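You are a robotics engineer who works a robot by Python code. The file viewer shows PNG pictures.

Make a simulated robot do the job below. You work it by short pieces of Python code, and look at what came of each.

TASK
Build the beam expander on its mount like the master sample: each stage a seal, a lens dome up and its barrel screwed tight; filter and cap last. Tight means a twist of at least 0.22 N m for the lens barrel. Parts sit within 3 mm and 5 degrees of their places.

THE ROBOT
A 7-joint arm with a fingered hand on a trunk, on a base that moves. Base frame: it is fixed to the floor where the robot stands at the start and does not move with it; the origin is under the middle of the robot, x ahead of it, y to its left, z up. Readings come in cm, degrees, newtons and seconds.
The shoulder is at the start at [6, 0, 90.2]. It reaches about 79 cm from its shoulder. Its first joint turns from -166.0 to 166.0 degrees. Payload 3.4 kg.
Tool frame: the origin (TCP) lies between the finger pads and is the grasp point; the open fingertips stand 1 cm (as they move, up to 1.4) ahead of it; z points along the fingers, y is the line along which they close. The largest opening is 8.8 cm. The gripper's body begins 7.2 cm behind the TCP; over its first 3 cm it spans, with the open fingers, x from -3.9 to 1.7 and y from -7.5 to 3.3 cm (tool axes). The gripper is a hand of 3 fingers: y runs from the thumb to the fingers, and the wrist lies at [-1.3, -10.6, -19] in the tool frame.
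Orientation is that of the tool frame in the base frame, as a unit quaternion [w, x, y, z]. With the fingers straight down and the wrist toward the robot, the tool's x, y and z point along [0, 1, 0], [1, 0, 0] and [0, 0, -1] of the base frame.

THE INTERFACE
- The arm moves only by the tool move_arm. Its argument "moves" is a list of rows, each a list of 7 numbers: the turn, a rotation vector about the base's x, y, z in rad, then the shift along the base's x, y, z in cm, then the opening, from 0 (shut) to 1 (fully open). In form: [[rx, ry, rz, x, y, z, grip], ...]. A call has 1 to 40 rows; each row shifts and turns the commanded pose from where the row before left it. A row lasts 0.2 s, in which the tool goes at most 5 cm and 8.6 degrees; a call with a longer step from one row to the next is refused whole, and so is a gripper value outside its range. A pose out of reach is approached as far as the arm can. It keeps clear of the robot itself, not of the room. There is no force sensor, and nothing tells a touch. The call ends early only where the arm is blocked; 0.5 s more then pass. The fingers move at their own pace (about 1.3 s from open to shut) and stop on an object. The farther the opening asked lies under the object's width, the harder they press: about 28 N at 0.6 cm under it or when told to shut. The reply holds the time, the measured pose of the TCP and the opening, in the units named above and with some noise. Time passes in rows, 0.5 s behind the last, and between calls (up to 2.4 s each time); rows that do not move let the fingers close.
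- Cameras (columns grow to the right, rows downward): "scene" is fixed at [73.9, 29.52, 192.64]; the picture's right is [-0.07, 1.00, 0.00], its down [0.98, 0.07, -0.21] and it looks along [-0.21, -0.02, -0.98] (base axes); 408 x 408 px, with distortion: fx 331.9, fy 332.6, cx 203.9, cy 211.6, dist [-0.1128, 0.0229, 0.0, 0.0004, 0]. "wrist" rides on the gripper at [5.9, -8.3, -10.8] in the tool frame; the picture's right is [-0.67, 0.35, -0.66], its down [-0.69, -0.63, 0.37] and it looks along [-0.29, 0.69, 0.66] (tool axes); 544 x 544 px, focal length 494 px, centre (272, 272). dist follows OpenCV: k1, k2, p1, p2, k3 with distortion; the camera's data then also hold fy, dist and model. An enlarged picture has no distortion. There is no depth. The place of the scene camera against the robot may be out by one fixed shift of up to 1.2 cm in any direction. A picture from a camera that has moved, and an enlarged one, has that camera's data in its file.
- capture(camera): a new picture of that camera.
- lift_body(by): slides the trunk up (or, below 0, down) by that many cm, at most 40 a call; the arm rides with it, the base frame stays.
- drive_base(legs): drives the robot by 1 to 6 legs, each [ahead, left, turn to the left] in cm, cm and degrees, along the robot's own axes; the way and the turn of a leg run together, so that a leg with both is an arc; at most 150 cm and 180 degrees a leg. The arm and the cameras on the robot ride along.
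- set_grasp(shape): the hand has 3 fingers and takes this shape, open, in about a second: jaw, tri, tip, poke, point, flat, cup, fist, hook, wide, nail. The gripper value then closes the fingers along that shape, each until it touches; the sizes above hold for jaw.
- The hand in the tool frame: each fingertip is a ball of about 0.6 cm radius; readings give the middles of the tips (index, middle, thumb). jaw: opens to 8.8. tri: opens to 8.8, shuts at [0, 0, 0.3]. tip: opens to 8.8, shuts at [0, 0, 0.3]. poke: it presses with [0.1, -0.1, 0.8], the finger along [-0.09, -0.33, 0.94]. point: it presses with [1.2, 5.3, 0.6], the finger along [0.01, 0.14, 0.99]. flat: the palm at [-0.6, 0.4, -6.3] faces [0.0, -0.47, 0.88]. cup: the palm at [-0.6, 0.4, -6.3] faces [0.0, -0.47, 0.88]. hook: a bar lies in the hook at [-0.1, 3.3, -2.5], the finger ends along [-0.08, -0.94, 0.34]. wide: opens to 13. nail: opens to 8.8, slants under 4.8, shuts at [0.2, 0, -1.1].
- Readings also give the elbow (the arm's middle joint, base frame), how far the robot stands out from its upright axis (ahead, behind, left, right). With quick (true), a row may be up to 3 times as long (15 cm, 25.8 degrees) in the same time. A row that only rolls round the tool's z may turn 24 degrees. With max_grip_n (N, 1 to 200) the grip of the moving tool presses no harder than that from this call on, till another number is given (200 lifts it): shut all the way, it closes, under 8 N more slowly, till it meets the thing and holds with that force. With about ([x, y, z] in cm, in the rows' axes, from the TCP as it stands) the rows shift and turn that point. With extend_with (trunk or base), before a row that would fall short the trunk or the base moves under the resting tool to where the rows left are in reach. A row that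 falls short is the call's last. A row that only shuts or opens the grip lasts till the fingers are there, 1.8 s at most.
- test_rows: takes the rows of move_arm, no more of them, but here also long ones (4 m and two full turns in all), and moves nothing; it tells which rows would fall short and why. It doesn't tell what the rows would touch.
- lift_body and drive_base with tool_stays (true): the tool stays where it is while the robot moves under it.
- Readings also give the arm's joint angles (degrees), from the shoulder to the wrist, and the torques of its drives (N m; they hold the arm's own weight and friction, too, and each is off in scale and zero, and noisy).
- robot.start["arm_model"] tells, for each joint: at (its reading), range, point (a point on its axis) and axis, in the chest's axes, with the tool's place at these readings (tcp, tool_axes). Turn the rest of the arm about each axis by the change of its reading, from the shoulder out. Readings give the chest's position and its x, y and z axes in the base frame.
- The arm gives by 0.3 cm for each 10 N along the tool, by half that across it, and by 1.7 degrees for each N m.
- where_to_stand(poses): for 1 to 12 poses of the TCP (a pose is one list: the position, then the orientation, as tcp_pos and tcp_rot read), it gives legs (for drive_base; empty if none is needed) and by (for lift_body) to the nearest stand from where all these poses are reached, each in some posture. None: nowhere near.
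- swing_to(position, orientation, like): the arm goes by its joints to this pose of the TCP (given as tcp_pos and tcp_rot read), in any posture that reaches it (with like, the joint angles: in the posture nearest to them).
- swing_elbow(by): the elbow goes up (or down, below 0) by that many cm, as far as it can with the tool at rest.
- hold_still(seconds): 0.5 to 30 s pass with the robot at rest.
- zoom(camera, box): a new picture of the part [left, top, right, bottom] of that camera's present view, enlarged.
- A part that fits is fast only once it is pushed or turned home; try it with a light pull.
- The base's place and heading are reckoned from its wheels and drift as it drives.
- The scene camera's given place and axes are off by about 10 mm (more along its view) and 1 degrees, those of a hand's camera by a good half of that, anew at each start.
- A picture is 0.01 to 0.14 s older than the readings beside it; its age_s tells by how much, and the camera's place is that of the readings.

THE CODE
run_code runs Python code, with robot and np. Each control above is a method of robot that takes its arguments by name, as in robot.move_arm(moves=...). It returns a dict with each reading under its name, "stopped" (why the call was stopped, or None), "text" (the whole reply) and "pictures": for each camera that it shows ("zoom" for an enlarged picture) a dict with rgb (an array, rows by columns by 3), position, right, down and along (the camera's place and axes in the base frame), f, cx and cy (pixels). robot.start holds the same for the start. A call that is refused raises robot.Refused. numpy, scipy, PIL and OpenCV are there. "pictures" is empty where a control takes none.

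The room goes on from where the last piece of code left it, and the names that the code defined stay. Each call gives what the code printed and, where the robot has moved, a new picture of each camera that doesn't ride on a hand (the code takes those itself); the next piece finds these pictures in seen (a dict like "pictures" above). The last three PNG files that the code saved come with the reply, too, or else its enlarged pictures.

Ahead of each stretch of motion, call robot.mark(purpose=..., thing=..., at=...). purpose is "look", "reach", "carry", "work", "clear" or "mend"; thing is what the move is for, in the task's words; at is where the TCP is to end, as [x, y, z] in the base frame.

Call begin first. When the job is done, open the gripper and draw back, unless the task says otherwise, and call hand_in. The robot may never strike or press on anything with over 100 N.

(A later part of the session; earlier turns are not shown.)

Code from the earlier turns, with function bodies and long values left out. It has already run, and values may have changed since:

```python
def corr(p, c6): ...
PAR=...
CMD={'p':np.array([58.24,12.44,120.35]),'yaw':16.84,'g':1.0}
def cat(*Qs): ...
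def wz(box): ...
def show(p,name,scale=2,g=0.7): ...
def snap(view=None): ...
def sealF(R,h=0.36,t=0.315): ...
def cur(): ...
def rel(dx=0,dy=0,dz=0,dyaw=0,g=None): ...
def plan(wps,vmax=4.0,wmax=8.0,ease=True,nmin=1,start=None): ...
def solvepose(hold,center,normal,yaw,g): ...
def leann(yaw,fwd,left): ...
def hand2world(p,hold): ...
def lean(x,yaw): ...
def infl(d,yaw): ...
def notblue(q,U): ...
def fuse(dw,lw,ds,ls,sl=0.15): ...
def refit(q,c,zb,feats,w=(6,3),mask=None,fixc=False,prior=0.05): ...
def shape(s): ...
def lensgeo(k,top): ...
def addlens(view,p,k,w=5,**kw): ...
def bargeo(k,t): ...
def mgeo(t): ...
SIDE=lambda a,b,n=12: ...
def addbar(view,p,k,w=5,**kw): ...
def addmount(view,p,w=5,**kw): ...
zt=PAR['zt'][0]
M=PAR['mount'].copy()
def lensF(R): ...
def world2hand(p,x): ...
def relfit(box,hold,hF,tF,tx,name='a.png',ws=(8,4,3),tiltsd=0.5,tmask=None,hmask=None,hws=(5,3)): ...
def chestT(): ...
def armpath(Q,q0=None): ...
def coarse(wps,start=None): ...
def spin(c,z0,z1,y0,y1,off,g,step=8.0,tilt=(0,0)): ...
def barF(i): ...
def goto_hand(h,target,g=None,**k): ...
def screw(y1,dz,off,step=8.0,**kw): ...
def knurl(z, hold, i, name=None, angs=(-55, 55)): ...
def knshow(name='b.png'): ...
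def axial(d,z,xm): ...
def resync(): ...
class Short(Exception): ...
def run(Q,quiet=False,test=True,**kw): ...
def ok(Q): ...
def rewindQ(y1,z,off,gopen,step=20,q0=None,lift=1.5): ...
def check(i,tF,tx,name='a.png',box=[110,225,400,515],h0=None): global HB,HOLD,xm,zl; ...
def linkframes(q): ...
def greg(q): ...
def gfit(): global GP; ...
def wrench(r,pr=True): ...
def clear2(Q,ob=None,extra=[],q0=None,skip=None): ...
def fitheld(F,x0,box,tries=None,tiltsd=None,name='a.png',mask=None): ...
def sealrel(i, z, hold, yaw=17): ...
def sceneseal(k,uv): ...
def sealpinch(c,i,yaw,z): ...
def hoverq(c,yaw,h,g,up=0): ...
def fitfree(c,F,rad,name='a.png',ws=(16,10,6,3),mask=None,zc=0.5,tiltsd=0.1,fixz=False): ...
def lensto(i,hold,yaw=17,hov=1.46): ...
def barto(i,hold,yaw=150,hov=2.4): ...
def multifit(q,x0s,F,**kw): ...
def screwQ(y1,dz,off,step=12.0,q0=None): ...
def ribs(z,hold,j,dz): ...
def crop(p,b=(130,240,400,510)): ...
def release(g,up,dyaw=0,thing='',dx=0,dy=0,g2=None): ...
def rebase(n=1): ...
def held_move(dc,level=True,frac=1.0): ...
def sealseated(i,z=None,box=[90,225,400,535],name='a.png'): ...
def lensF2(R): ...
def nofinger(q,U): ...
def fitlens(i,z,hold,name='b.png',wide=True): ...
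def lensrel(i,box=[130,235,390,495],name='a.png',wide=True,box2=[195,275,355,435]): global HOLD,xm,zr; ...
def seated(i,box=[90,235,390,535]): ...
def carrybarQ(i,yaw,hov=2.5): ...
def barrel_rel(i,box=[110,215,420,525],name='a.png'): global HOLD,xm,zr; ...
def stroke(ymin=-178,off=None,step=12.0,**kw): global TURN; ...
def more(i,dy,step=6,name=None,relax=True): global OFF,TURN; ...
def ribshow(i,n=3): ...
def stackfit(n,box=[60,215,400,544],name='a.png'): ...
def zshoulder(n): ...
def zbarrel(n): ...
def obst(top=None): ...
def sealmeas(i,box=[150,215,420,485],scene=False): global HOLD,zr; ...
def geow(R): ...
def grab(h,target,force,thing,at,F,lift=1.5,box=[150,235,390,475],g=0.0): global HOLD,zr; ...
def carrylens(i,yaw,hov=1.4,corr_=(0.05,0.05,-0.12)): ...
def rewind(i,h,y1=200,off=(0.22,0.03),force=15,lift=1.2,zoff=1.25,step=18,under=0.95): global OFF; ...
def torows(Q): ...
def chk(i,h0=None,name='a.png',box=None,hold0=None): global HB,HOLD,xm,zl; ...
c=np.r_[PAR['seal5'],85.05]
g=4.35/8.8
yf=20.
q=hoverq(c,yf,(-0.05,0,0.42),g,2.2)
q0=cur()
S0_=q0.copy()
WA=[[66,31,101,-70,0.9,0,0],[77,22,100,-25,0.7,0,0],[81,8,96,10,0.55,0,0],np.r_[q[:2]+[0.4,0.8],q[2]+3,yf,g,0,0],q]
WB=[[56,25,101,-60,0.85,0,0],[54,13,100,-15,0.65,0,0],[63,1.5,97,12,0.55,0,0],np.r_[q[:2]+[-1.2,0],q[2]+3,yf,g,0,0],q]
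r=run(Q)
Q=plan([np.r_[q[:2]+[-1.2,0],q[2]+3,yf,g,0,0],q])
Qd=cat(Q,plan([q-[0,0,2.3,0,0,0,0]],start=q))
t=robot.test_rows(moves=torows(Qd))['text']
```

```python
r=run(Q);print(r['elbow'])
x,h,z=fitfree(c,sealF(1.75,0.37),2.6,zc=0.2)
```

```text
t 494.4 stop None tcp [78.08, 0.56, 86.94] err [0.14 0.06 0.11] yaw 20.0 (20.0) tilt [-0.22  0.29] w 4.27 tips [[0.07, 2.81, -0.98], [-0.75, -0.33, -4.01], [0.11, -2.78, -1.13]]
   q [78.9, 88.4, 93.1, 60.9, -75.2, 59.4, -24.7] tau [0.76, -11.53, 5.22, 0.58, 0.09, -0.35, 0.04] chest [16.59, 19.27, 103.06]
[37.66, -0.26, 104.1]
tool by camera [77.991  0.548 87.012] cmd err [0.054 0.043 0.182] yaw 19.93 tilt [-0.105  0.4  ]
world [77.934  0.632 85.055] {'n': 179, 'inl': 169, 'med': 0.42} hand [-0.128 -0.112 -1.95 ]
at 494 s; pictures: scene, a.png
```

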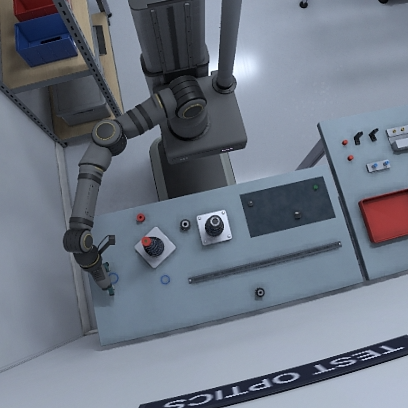

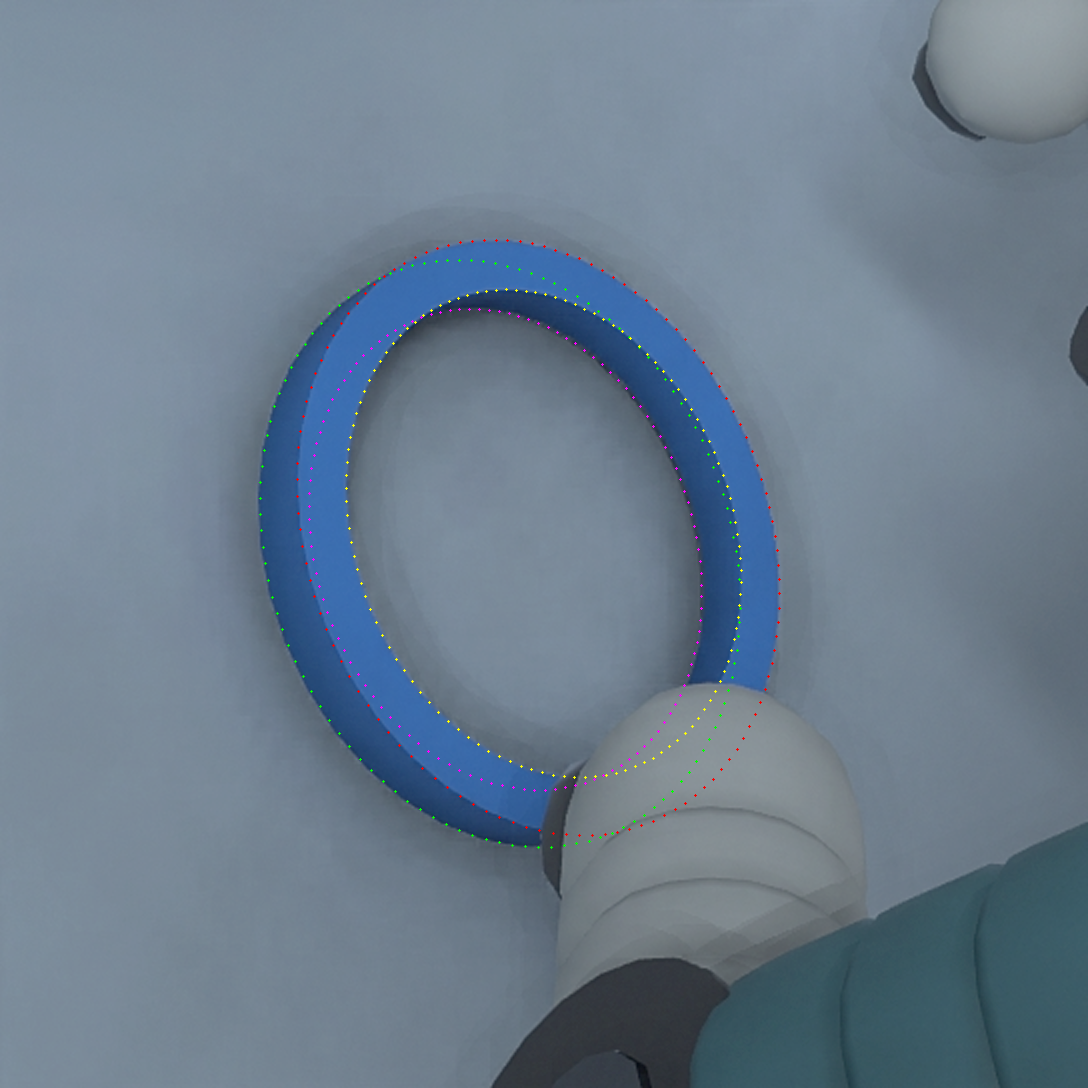

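```python
qg=goto_hand(h,(-0.1,0,0.46));print(qg)
r=run(plan([np.r_[qg[:2],qg[2]+0.8,qg[3:]],np.r_[qg[:2],qg[2]+0.2,qg[3:]],qg],vmax=0.7),max_grip_n=5);wrench(r)
snap();HOLD,zr=fitheld(sealF(1.75,0.37),[-0.1,0,0.42,0,0],[190,220,400,430],tiltsd=1)
```

```text
[77.822  0.493 84.42  20.     0.494  0.     0.   ]
t 496.3 stop None tcp [77.89, 0.5, 84.64] err [0.07 0.01 0.22] yaw 20.0 (20.0) tilt [0.1  0.35] w 4.35 tips [[0.09, 2.76, -1.07], [-0.75, -0.33, -4.01], [0.11, -2.78, -1.13]]
   q [79.7, 90.2, 91.2, 62.2, -75.8, 56.6, -24.9] tau [0.76, -10.62, 4.57, 0.44, 0.08, -0.13, -0.06] chest [16.58, 19.27, 103.07]
t 496.3 hand pushes (tool x,y,z) N [-0.2 -0.2  2.7] clockwise twist -0.08 +- 0.09
tool by camera [77.843  0.502 84.615] cmd err [0.02  0.009 0.195] yaw 19.95 tilt [0.005 0.307]
held [-0.071  0.064  0.432] [-0.007 -0.427] {'n': 192, 'inl': 172, 'med': 0.27}
at 496 s; pictures: scene, a.png
```

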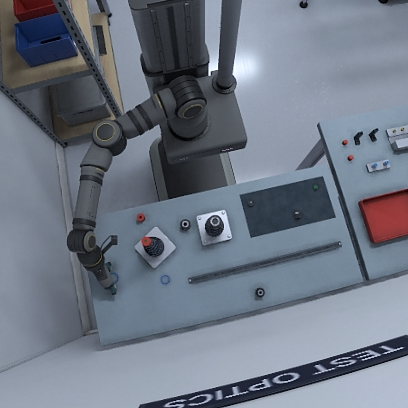

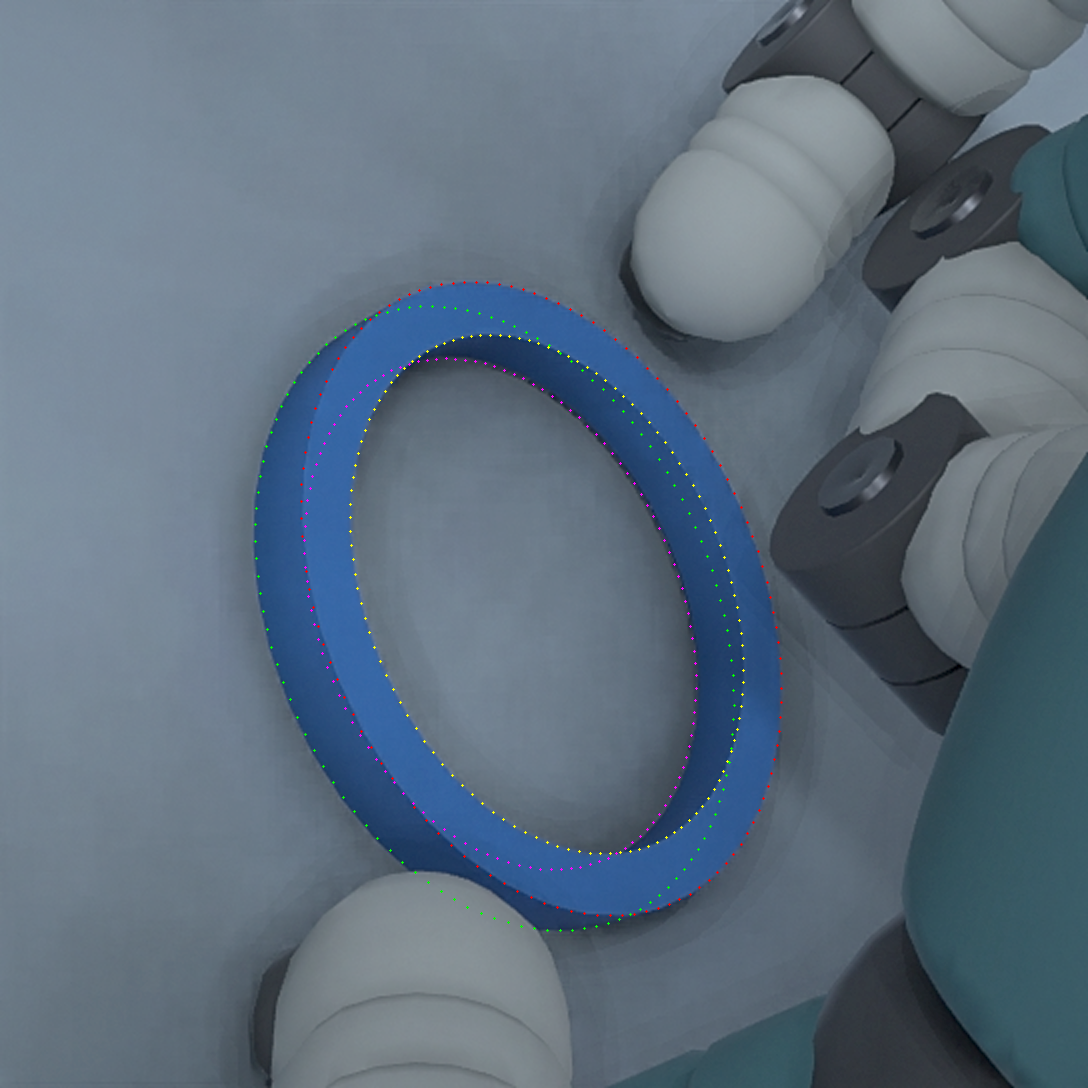

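```python
q0=cur();qc=rel(g=2.3/8.8)
r=run(np.array([q0,qc,qc,qc]),max_grip_n=5)
robot.mark(purpose='carry',thing='fifth seal',at=[M[0],M[1],zshoulder(4)])
r=run(plan([rel(0,0,1.6)],vmax=0.8,ease=False))
snap();HOLD,zr=fitheld(sealF(1.75,0.37),HOLD,[190,220,400,430],tries=[np.zeros(5),np.r_[0,0,-0.2,0,0],np.r_[0,0,-1.5,0,0]],name='b.png')
```

```text
t 497.6 stop None tcp [77.71, 0.51, 84.58] err [-0.11  0.02  0.16] yaw 20.0 (20.0) tilt [0.1  0.35] w 2.97 tips [[0.18, 1.86, -1.06], [-0.61, -0.28, -4.4], [0.17, -2.26, -1.23]]
   q [79.7, 90.3, 91.1, 62.2, -75.8, 56.6, -25.0] tau [0.18, -11.38, 4.84, 0.33, 0.12, 0.03, -0.07] chest [16.57, 19.27, 103.07]
t 498.5 stop None tcp [77.81, 0.5, 86.17] err [-0.01  0.01  0.15] yaw 20.0 (20.0) tilt [0.1  0.35] w 2.76 tips [[0.14, 1.98, -0.97], [-0.74, -0.16, -4.74], [0.09, -2.34, -1.09]]
   q [79.9, 89.0, 90.8, 62.6, -74.7, 56.9, -24.7] tau [0.71, -12.36, 5.6, 0.2, 0.14, -0.23, 0.03] chest [16.65, 19.3, 104.0]
tool by camera [77.769  0.507 86.186] cmd err [-0.054  0.014  0.166] yaw 19.96 tilt [-0.071  0.429]
held [-0.084 -0.133  0.263] [ 1.647 -9.662] {'n': 159, 'inl': 119, 'med': 0.46}
at 499 s; pictures: scene, b.png
```

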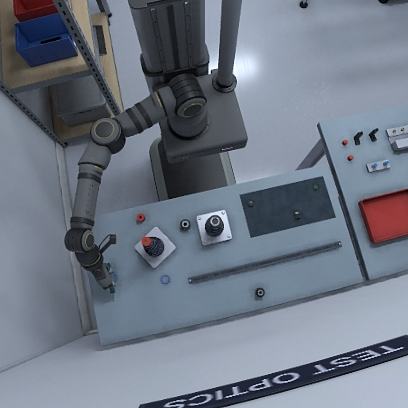

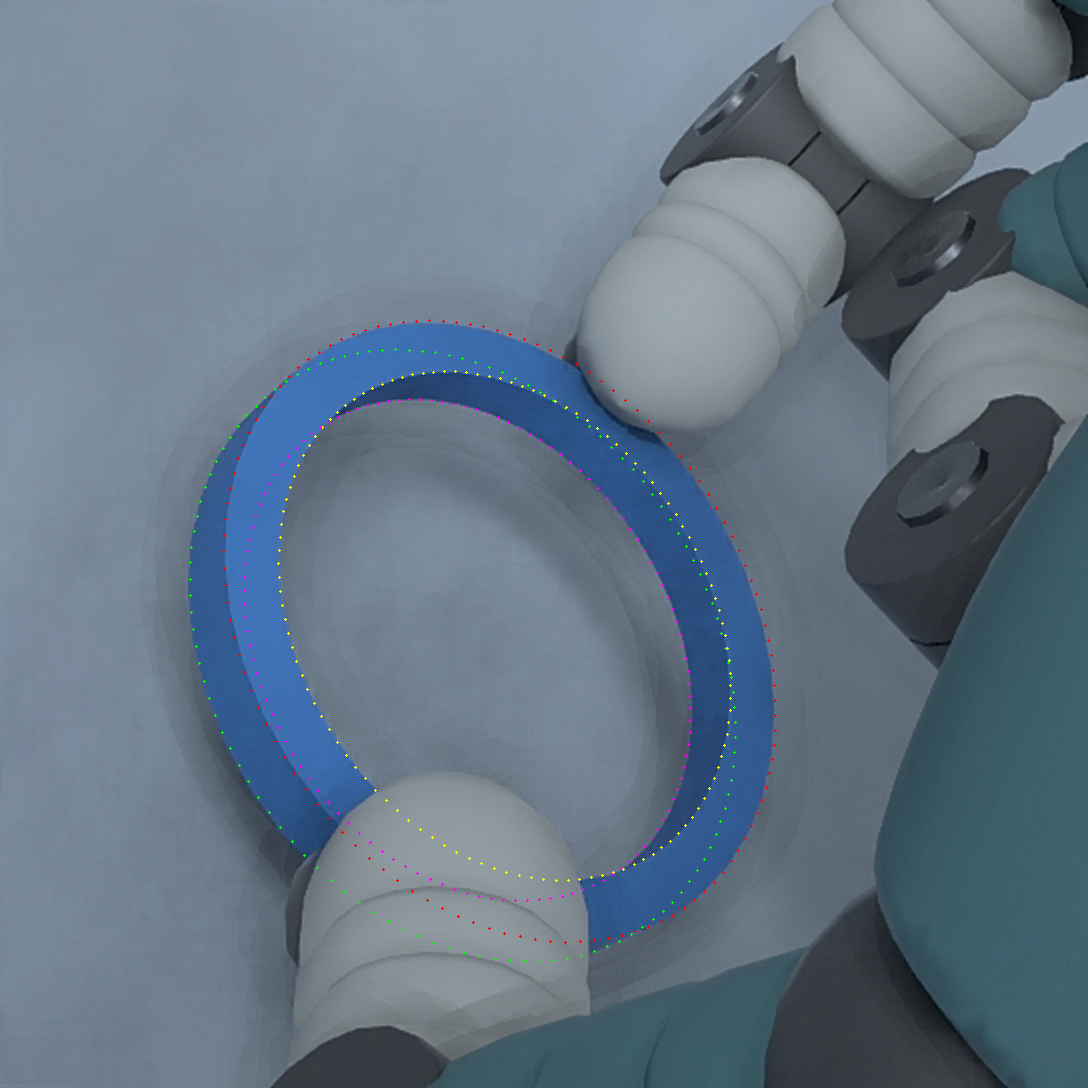

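```python
g=cur()[4];q=solvepose(HOLD,np.r_[M+[0.05,0.08],zshoulder(4)+1.5],np.array([0,0,1.]),10.,g);q0=cur();print(q)
W=[np.r_[q0[:2]+[-1.5,0],90,20,g,0,0],np.r_[66,2,96,18,g,q[5:]*0.2],np.r_[55.5,13,100,14,g,q[5:]*0.5],np.r_[q[:2]+[-1.5,-5],q[2]+2.0,q[3:5],q[5:]*0.9],np.r_[q[:2]+[0,-0.2],q[2]+0.6,q[3:]],q]
Q=plan(W,vmax=3.0);t=robot.test_rows(moves=torows(Q))['text'];print(t[:100],clear2(Q,skip=(0,len(Q)-4)))
```

```text
[59.24  32.352 97.896 10.     0.261  9.229  3.299]
every row is in reach
fingertips at the last pose, as now bent (base frame): [[61.1, 32.6, 99.0], [5 ('n', 19, 'sample', (4.2, 10, [0, 3.5, -4]), 'stack', (6.1, 15, [0, np.float64(1.75), 0.0]), 'forearm', (12.5, 0), 'ikerr', 0.0, array([100.,  37., 108., 130., -59.,  36.,  52.]))
at 499 s; pictures: scene
```

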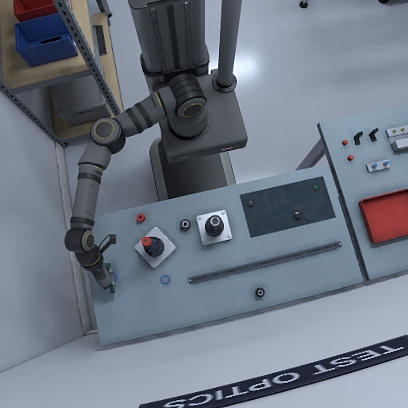

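```python
r=run(Q);print(r['elbow'])
def sealmeas(i,box=[150,215,420,485],scene=False,box2=None):
    global HOLD,zr
    snap();HOLD,zr=fitheld(sealF(2.95-0.3*i,0.37),HOLD,box2 or box,name='b.png',tries=[np.zeros(5),np.r_[0.12,0,0,0,0],np.r_[0,0,-0.12,0,0],np.r_[0,0,0,0,-0.1]])
    if box2: zr=wz(box)
    if scene: return sealrel(i,zr,HOLD,CMD['yaw'])[0]
    qw=corr(zr,PAR['cw']);F=barF(i-1)
    xb,info=multifit(qw,[np.r_[M+[dx,0],zbarrel(i-1)+dz,0,0] for dz in(0,-0.12,0.12) for dx in (0,0.15)],F,ws=(12,6,3),tiltsd=0.1,mask=notblue);print('barrel',xb[:3],info)
    xr=hand2world(zr,HOLD);dw=xr[:3]-xb[:3]-[0,0,1.773];print('wrist rel',dw,'lean',lean(xr,CMD['yaw']));return dw
d=sealmeas(4,box=[150,230,400,480],box2=[195,240,385,430],scene=True)
```

```text
t 503.0 stop None tcp [59.16, 32.26, 98.0] err [-0.08 -0.09  0.1 ] yaw 10.3 (10.0) tilt [-3.41  9.1 ] w 2.71 tips [[0.14, 1.98, -0.97], [-0.74, -0.16, -4.74], [0.09, -2.24, -1.12]]
   q [95.6, 47.4, 108.1, 129.0, -69.2, 45.1, 56.4] tau [0.97, -3.0, 4.08, -3.14, -0.34, -0.33, 0.01] chest [16.61, 19.35, 103.95]
[29.21, 3.67, 122.33]
tool by camera [59.23  32.216 97.959] cmd err [-0.011 -0.136  0.063] yaw 10.46 tilt [-3.453  9.269]
held [-0.044 -0.089  0.29 ] [  0.286 -13.784] {'n': 157, 'inl': 92, 'med': 0.43}
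barrel [59.14  32.278 94.705] {'n': 167, 'inl': 159, 'med': 0.24}
wrist rel [ 0.105 -0.108  1.76 ] lean [1.441 4.011]
scene rel [ 0.107 -0.119  1.76 ] [4.497 1.675] {'n': 35, 'inl': 35, 'med': 0.01}
fused [ 0.107 -0.114  1.756]
at 503 s; pictures: scene, b.png, a.png, c.png
```

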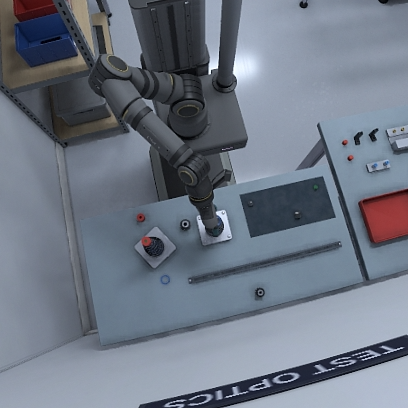

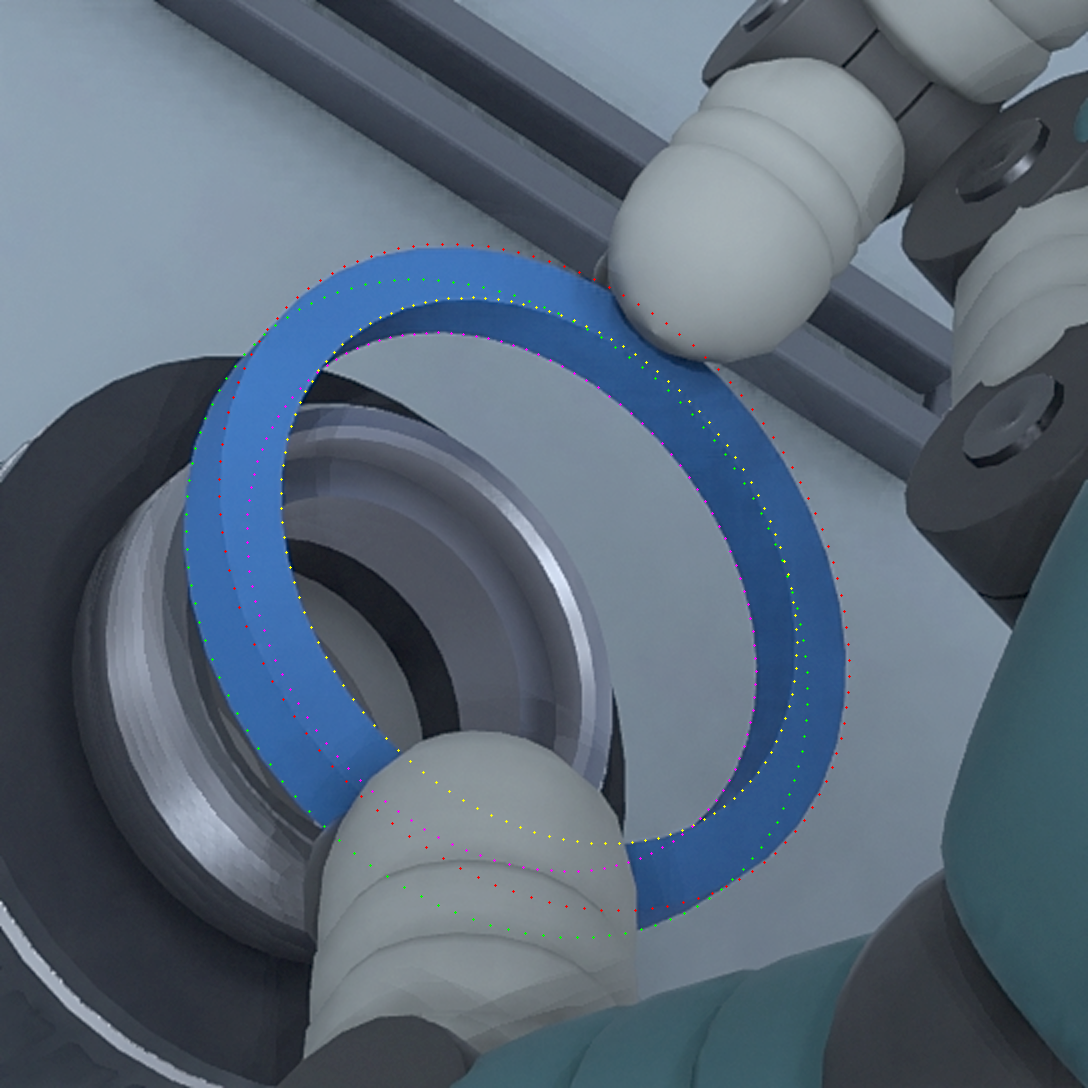

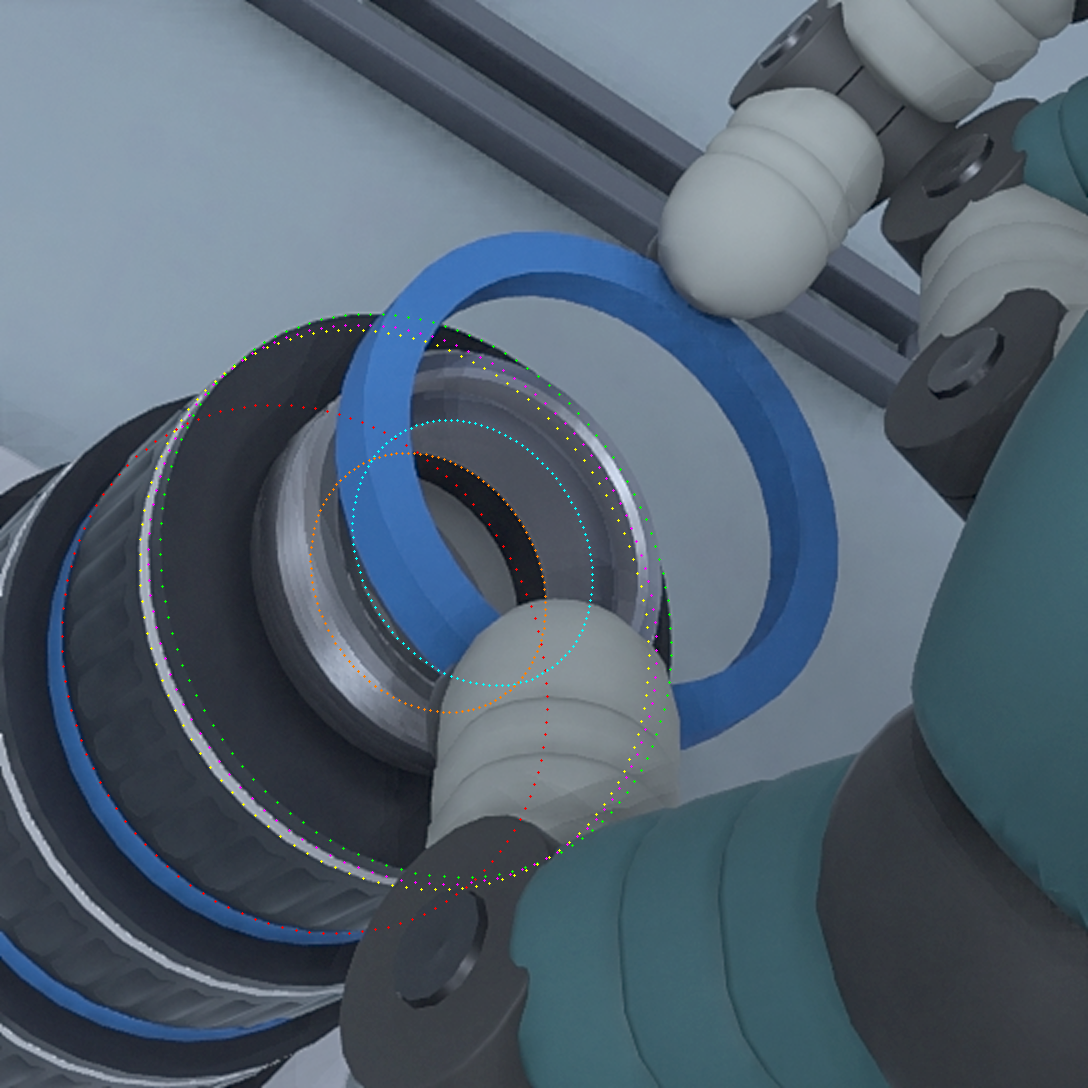

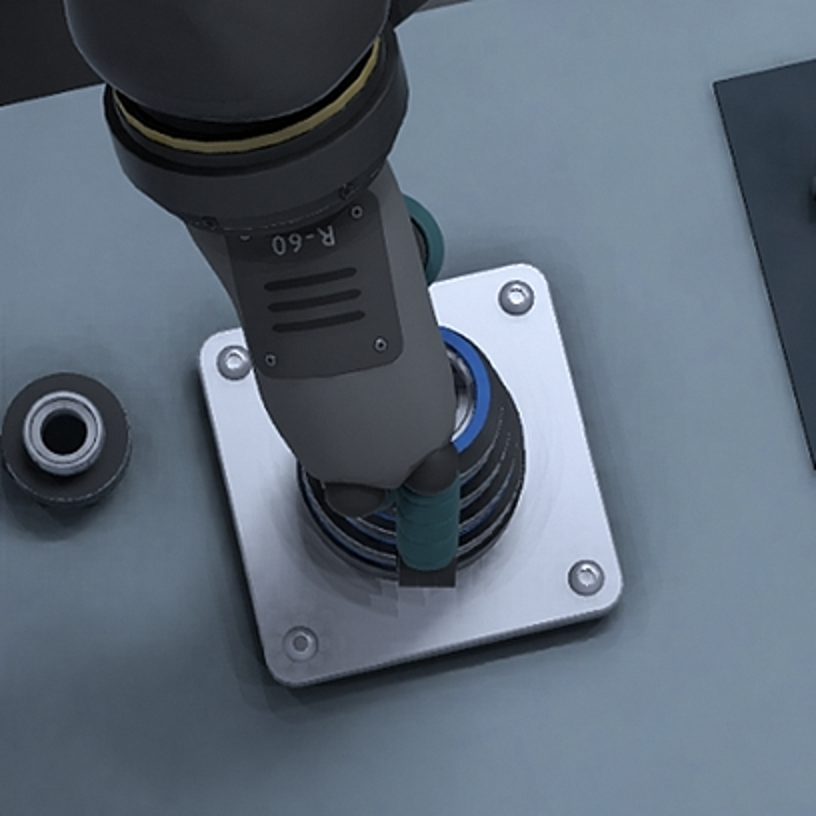

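```python
q=held_move(np.array([-0.09,0.1,-0.72]));print(q)
r=run(plan([q],vmax=0.35,ease=False))
d=sealmeas(4,box=[150,230,400,480],box2=[195,240,385,430],scene=True)
```

```text
[59.154 32.474 97.179 10.     0.261 13.525  2.675]
t 503.9 stop None tcp [59.16, 32.28, 97.46] err [ 0.01 -0.19  0.28] yaw 10.2 (10.0) tilt [-2.66 13.48] w 2.71 tips [[0.14, 1.98, -0.97], [-0.74, -0.16, -4.74], [0.09, -2.24, -1.12]]
   q [97.1, 50.3, 106.8, 131.4, -72.3, 41.0, 58.7] tau [0.95, -3.4, 4.14, -2.93, -0.3, -0.33, -0.01] chest [16.61, 19.33, 103.98]
tool by camera [59.136 32.407 97.436] cmd err [-0.018 -0.067  0.257] yaw 10.29 tilt [-2.591 13.432]
held [-0.05  -0.096  0.302] [  0.168 -13.877] {'n': 157, 'inl': 91, 'med': 0.44}
barrel [59.047 32.303 94.894] {'n': 176, 'inl': 163, 'med': 0.25}
wrist rel [0.092 0.041 1.056] lean [0.009 0.073]
scene rel [0.13  0.034 1.056] [-0.167 -0.11 ] {'n': 45, 'inl': 45, 'med': 0.02}
fused [0.122 0.035 1.019]
at 504 s; pictures: scene, b.png, a.png, c.png
```

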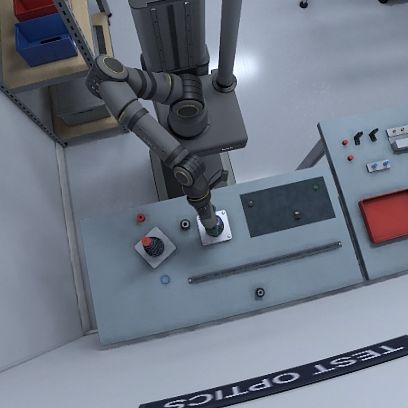

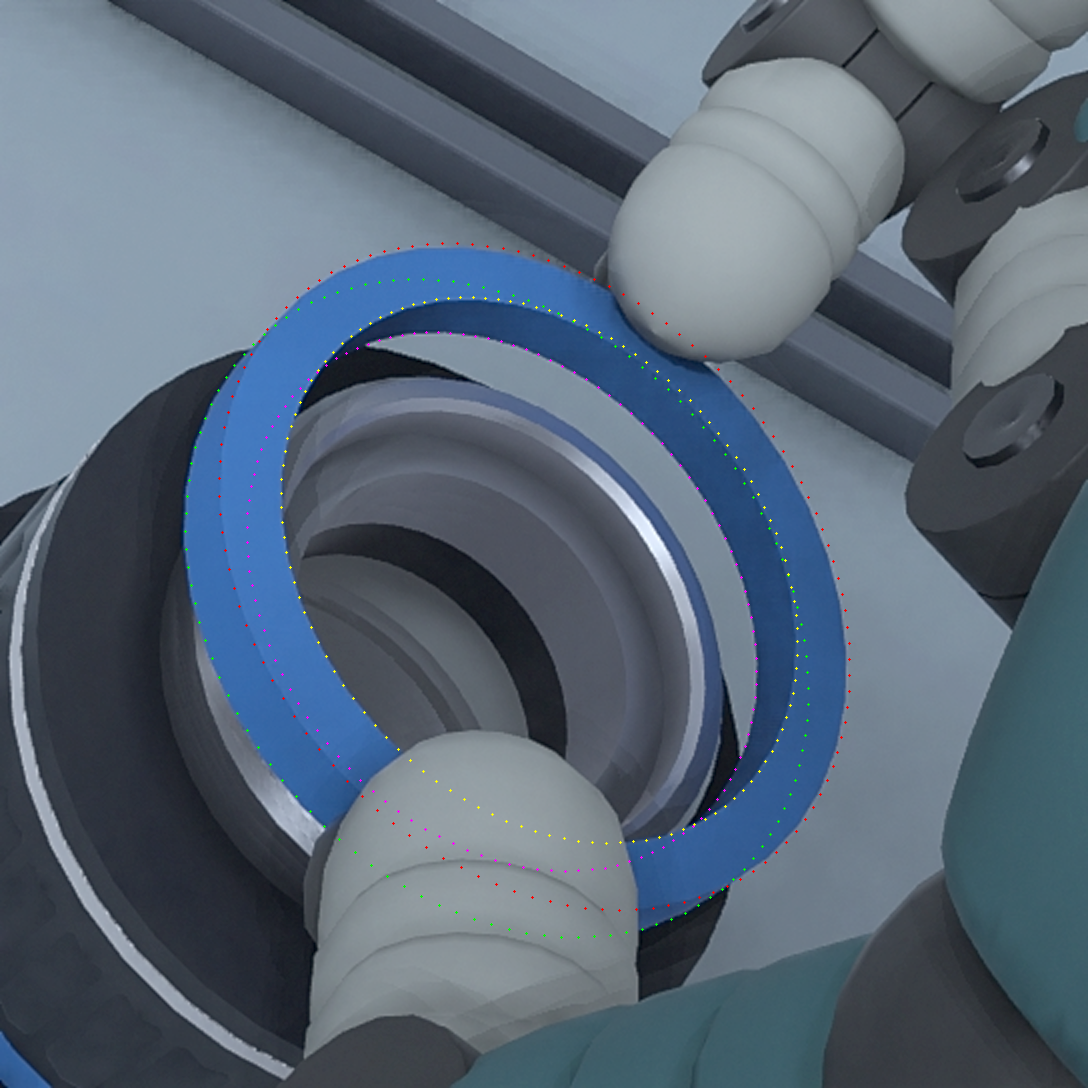

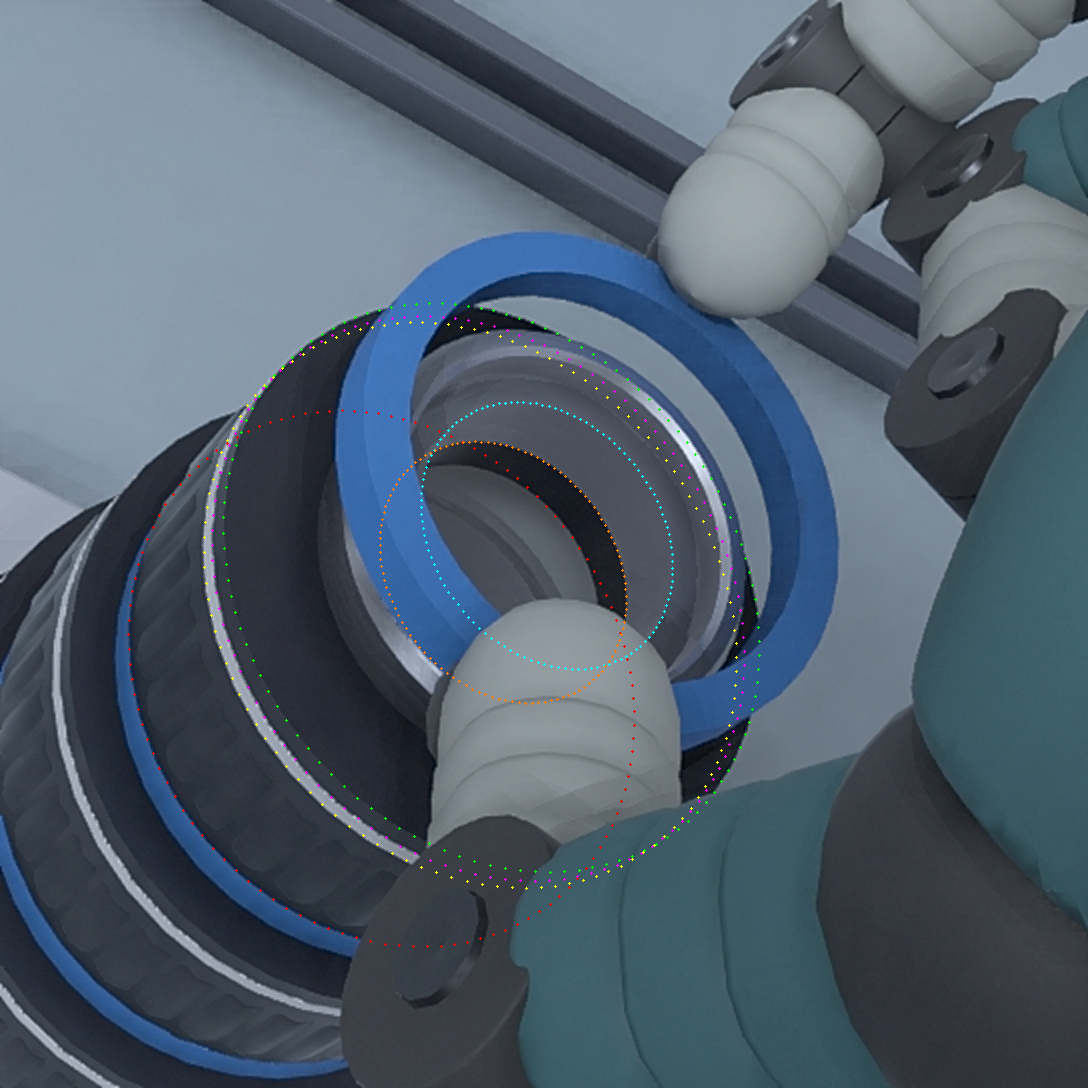

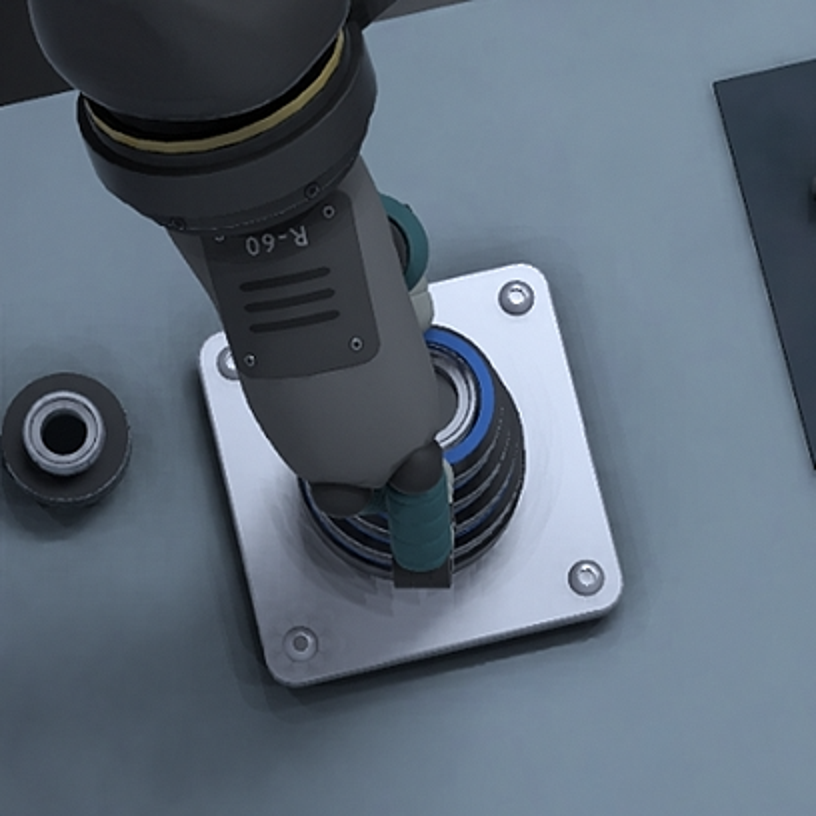

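```python
r=run(plan([rel(-0.1,-0.03,-0.1)],vmax=0.2,ease=False))
d=sealmeas(4,box=[150,230,400,480],box2=[195,240,385,430],scene=True)
import os
for f in ('a.png','c.png'): os.remove(f)
```

```text
t 504.6 stop None tcp [58.89, 32.34, 97.1] err [-0.16 -0.1   0.02] yaw 10.2 (10.0) tilt [-2.67 13.64] w 2.73 tips [[0.14, 1.98, -0.97], [-0.74, -0.16, -4.74], [0.09, -2.24, -1.12]]
   q [97.5, 50.3, 106.9, 131.9, -72.5, 40.7, 59.0] tau [0.24, -3.9, 3.98, -3.01, -0.16, -0.19, -0.04] chest [16.61, 19.34, 103.98]
tool by camera [59.07  32.315 97.174] cmd err [ 0.016 -0.129  0.095] yaw 10.26 tilt [-2.647 13.496]
held [-0.001 -0.048  0.235] [  0.067 -14.659] {'n': 132, 'inl': 83, 'med': 0.24}
barrel [59.164 32.22  94.803] {'n': 187, 'inl': 168, 'med': 0.27}
wrist rel [-0.036  0.009  0.809] lean [0.159 0.782]
scene rel [-0.043  0.025  0.809] [-0.701 -2.347] {'n': 44, 'inl': 44, 'med': 0.02}
fused [-0.042  0.018  0.818]
at 505 s; pictures: scene, b.png
```

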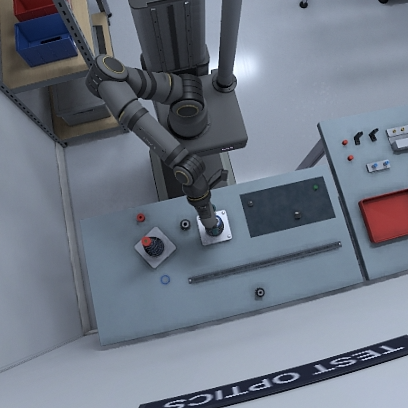

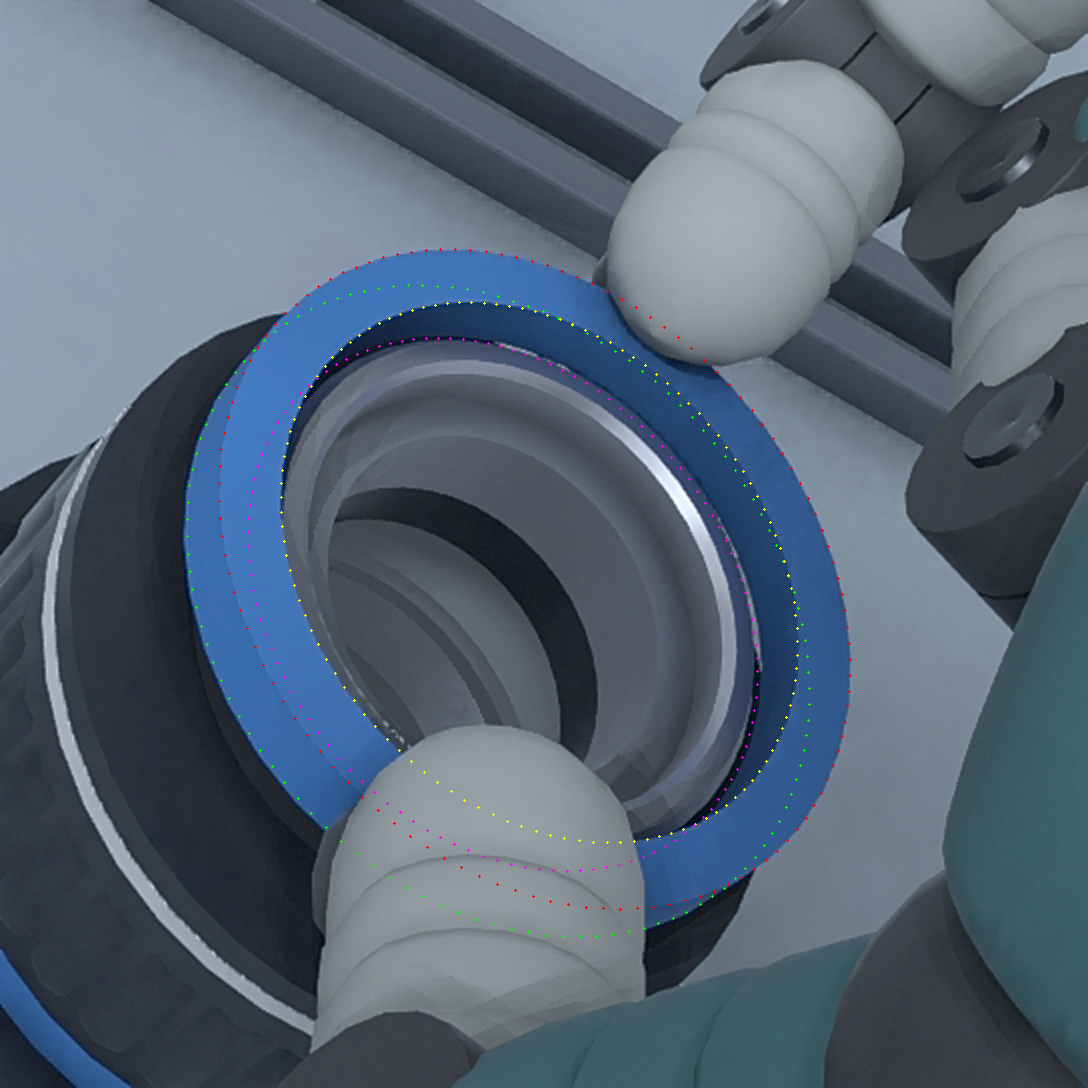

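```python
r=run(plan([rel(0.03,-0.01,-0.55)],vmax=0.2,ease=False));wrench(r)
snap();show(wz([150,230,400,480]),'b.png')
```

```text
t 505.6 stop None tcp [59.13, 32.49, 96.61] err [0.05 0.06 0.08] yaw 10.3 (10.0) tilt [-2.68 13.65] w 2.61 tips [[0.08, 1.82, -0.94], [-0.74, -0.16, -4.74], [0.07, -2.19, -1.1]]
   q [96.9, 49.9, 105.5, 132.2, -73.5, 39.5, 59.7] tau [0.16, -4.04, 3.9, -2.82, -0.29, -0.4, 0.03] chest [16.61, 19.35, 103.98]
t 505.6 hand pushes (tool x,y,z) N [0.9 0.3 1. ] clockwise twist 0.09 +- 0.10
tool by camera [59.055 32.452 96.563] cmd err [-0.029  0.018  0.034] yaw 10.41 tilt [-2.639 13.412]
at 506 s; pictures: scene, b.png
```

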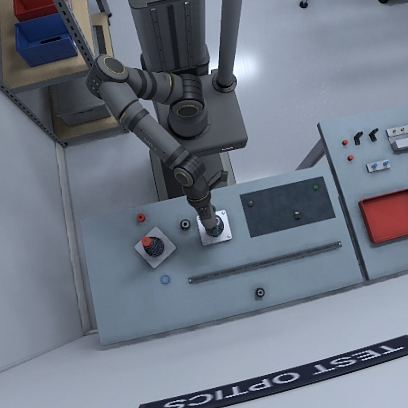

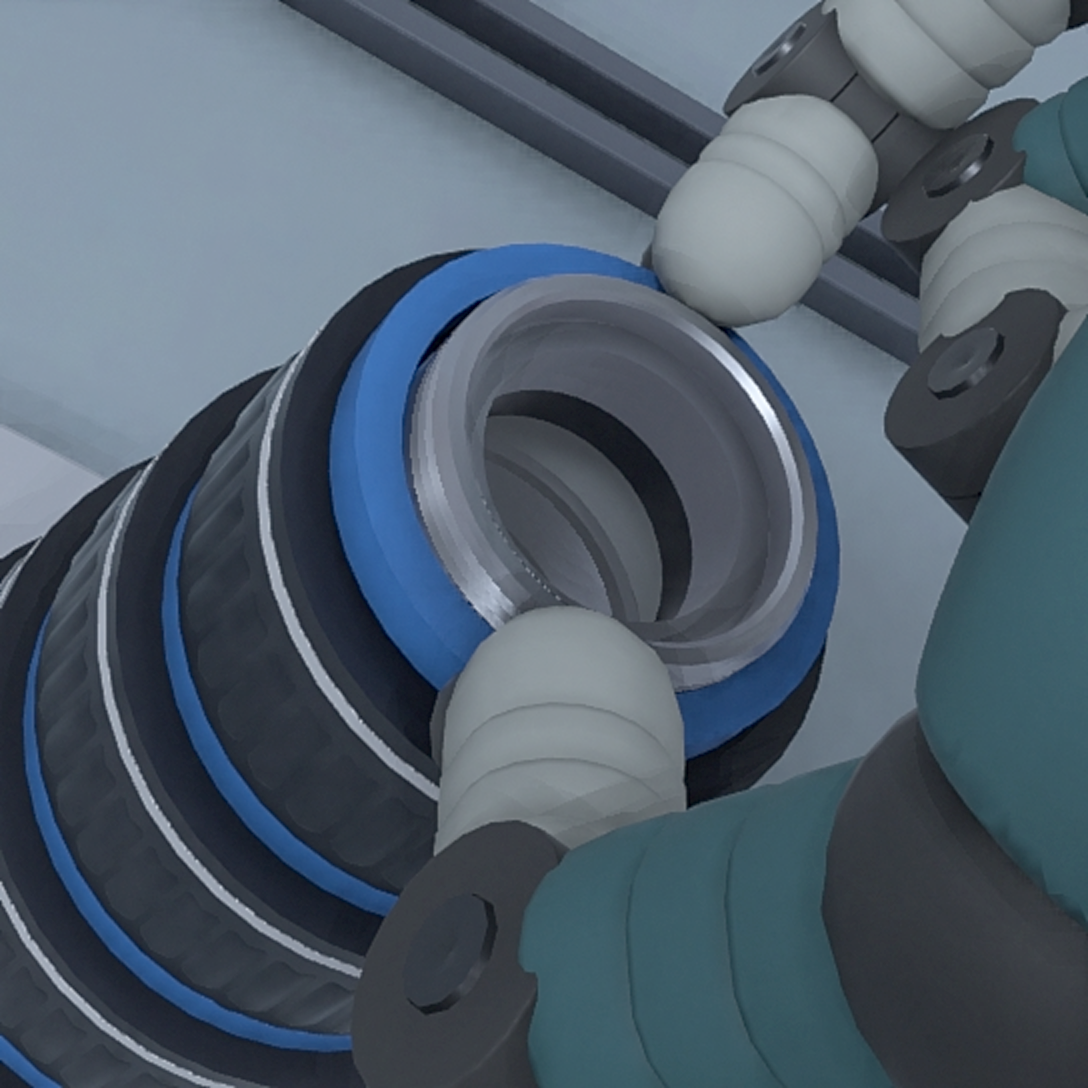

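```python
r=release(0.48,3.7,6,'fifth seal',g2=0.7)
sealseated(4,box=[110,245,370,505])
```

```text
t 508.3 stop None tcp [59.13, 32.44, 100.39] err [0.05 0.01 0.16] yaw 16.3 (16.0) tilt [0.07 0.09] w 6.15 tips [[-0.02, 3.61, -0.37], [-0.69, -0.29, -3.95], [0.09, -3.67, -0.36]]
   q [94.3, 44.8, 113.0, 127.1, -69.8, 50.8, 50.5] tau [0.16, -3.48, 3.51, -3.95, -0.26, -0.16, 0.01] chest [16.61, 19.35, 103.98]
tool by camera [ 58.967  32.676 100.428] cmd err [-0.117  0.242  0.199] yaw 16.14 tilt [-0.131 -0.042]
barrel [59.    32.415 94.84 ] {'n': 218, 'inl': 217, 'med': 0.26}
seal [-0.108  0.063  0.19 ] [0.576 1.855] {'n': 118, 'inl': 82, 'med': 0.45}
on axis: height 0.026, side 0.024
at 508 s; pictures: scene, a.png
```

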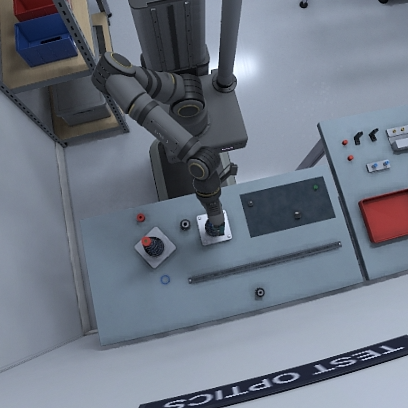

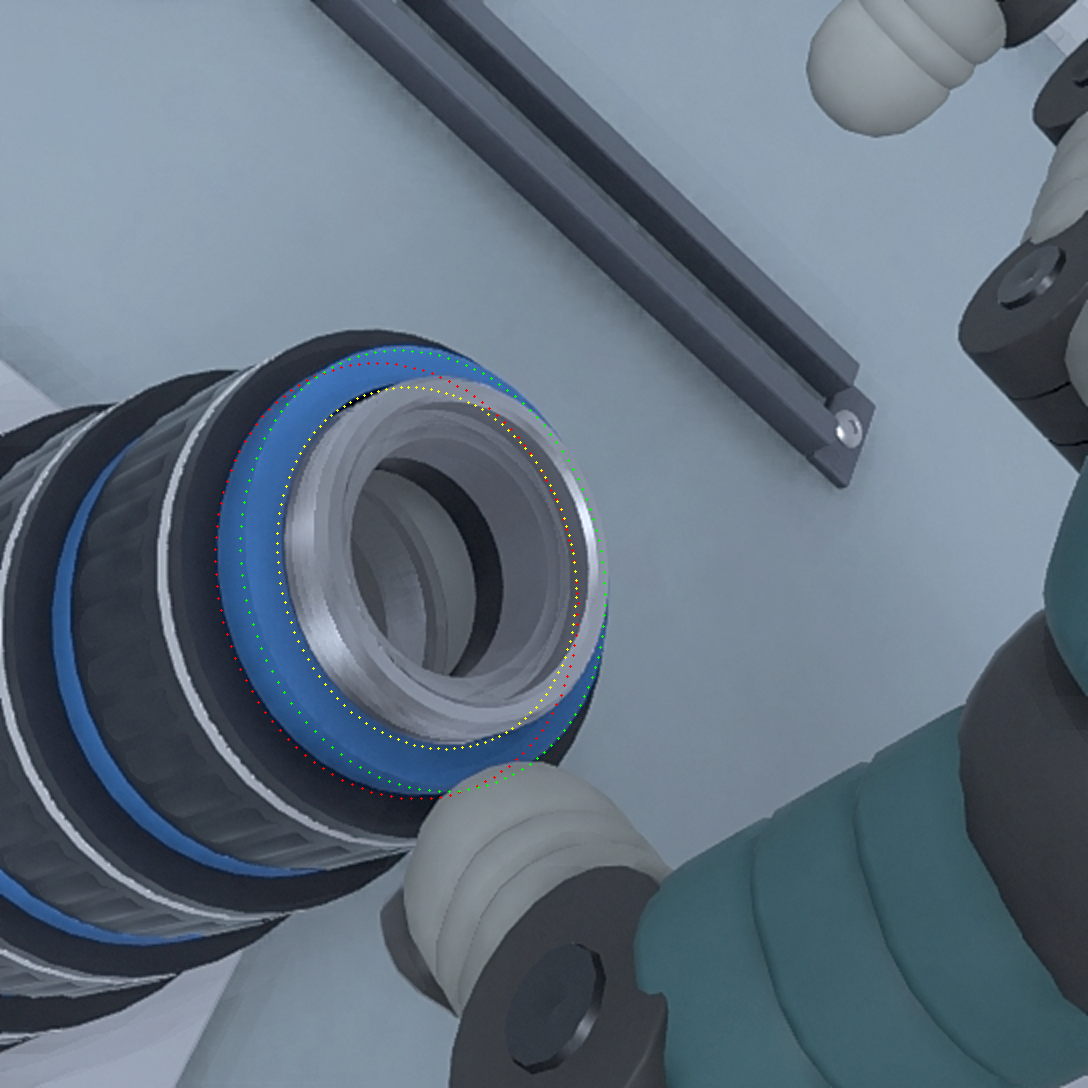

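```python
c=np.r_[PAR['lense'],zt+0.2];g=(2*1.144+1.2)/8.8
q=hoverq(c,40.,(0.2,0,-1.15),g,2.1)
robot.mark(purpose='reach',thing='fifth lens',at=list(q[:3]-[0,0,2.1]))
shape('jaw')
Q=plan([np.r_[cur()[:2]+[-1.3,6.5],100.3,22,0.85,0,0],np.r_[q[:2]+[0.5,-2.3],q[2]+2.3,38,g,0,0],q]);Qd=cat(Q,plan([q-[0,0,2.3,0,0,0,0]],start=q))
t=robot.test_rows(moves=torows(Qd))['text'];print(t[:100],clear2(Qd,skip=(1,99)))
if t.startswith('every'):
    r=run(Q);print(r['elbow'])
    x,h,z=fitfree(c,lensF(1.144),2.1)
```

```text
t 509.2 stop None tcp [59.14, 32.44, 100.38] err [0.06 0.01 0.15] yaw 16.3 (16.0) tilt [0.07 0.09] w 7.87 tips [[0.53, 4.89, 0.25], [-0.84, 4.47, 0.36], [-0.05, -4.97, 0.11]]
   q [94.3, 44.8, 113.0, 127.1, -69.8, 50.7, 50.5] tau [0.52, -3.0, 3.82, -3.52, -0.31, -0.21, -0.01] chest [16.61, 19.35, 103.98]
every row is in reach
fingertips at the last pose, as now bent (base frame): [[56.1, 63.5, 86.1], [5 ('n', 10, 'sample', (16.3, 0, [-0.6, -0.5, -7]), 'stack', (3.4, 0, [0, np.float64(4.783573925097852), 0.0]), 'forearm', (18.0, 10), 'ikerr', 0.0, array([  9.,  42.,  55., 110., -92.,  34.,  82.]))
t 512.6 stop None tcp [52.58, 59.8, 88.45] err [-0.14 -0.23 -0.03] yaw 40.3 (40.0) tilt [-0.1   0.05] w 3.51 tips [[0.56, 2.3, 0.23], [-0.93, 2.28, 0.32], [-0.01, -2.38, 0.15]]
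   q [15.7, 43.0, 64.1, 109.8, -89.6, 39.0, 76.0] tau [0.91, -8.08, 4.07, -3.06, -0.23, 0.01, 0.0] chest [16.62, 19.32, 103.92]
[41.14, 24.56, 121.85]
tool by camera [52.551 59.763 88.636] cmd err [-0.17  -0.264  0.16 ] yaw 40.18 tilt [-0.125  0.06 ]
world [52.79  59.906 85.33 ] {'n': 143, 'inl': 143, 'med': 0.01} hand [ 0.012  0.193 -3.299]
at 513 s; pictures: scene, a.png
```

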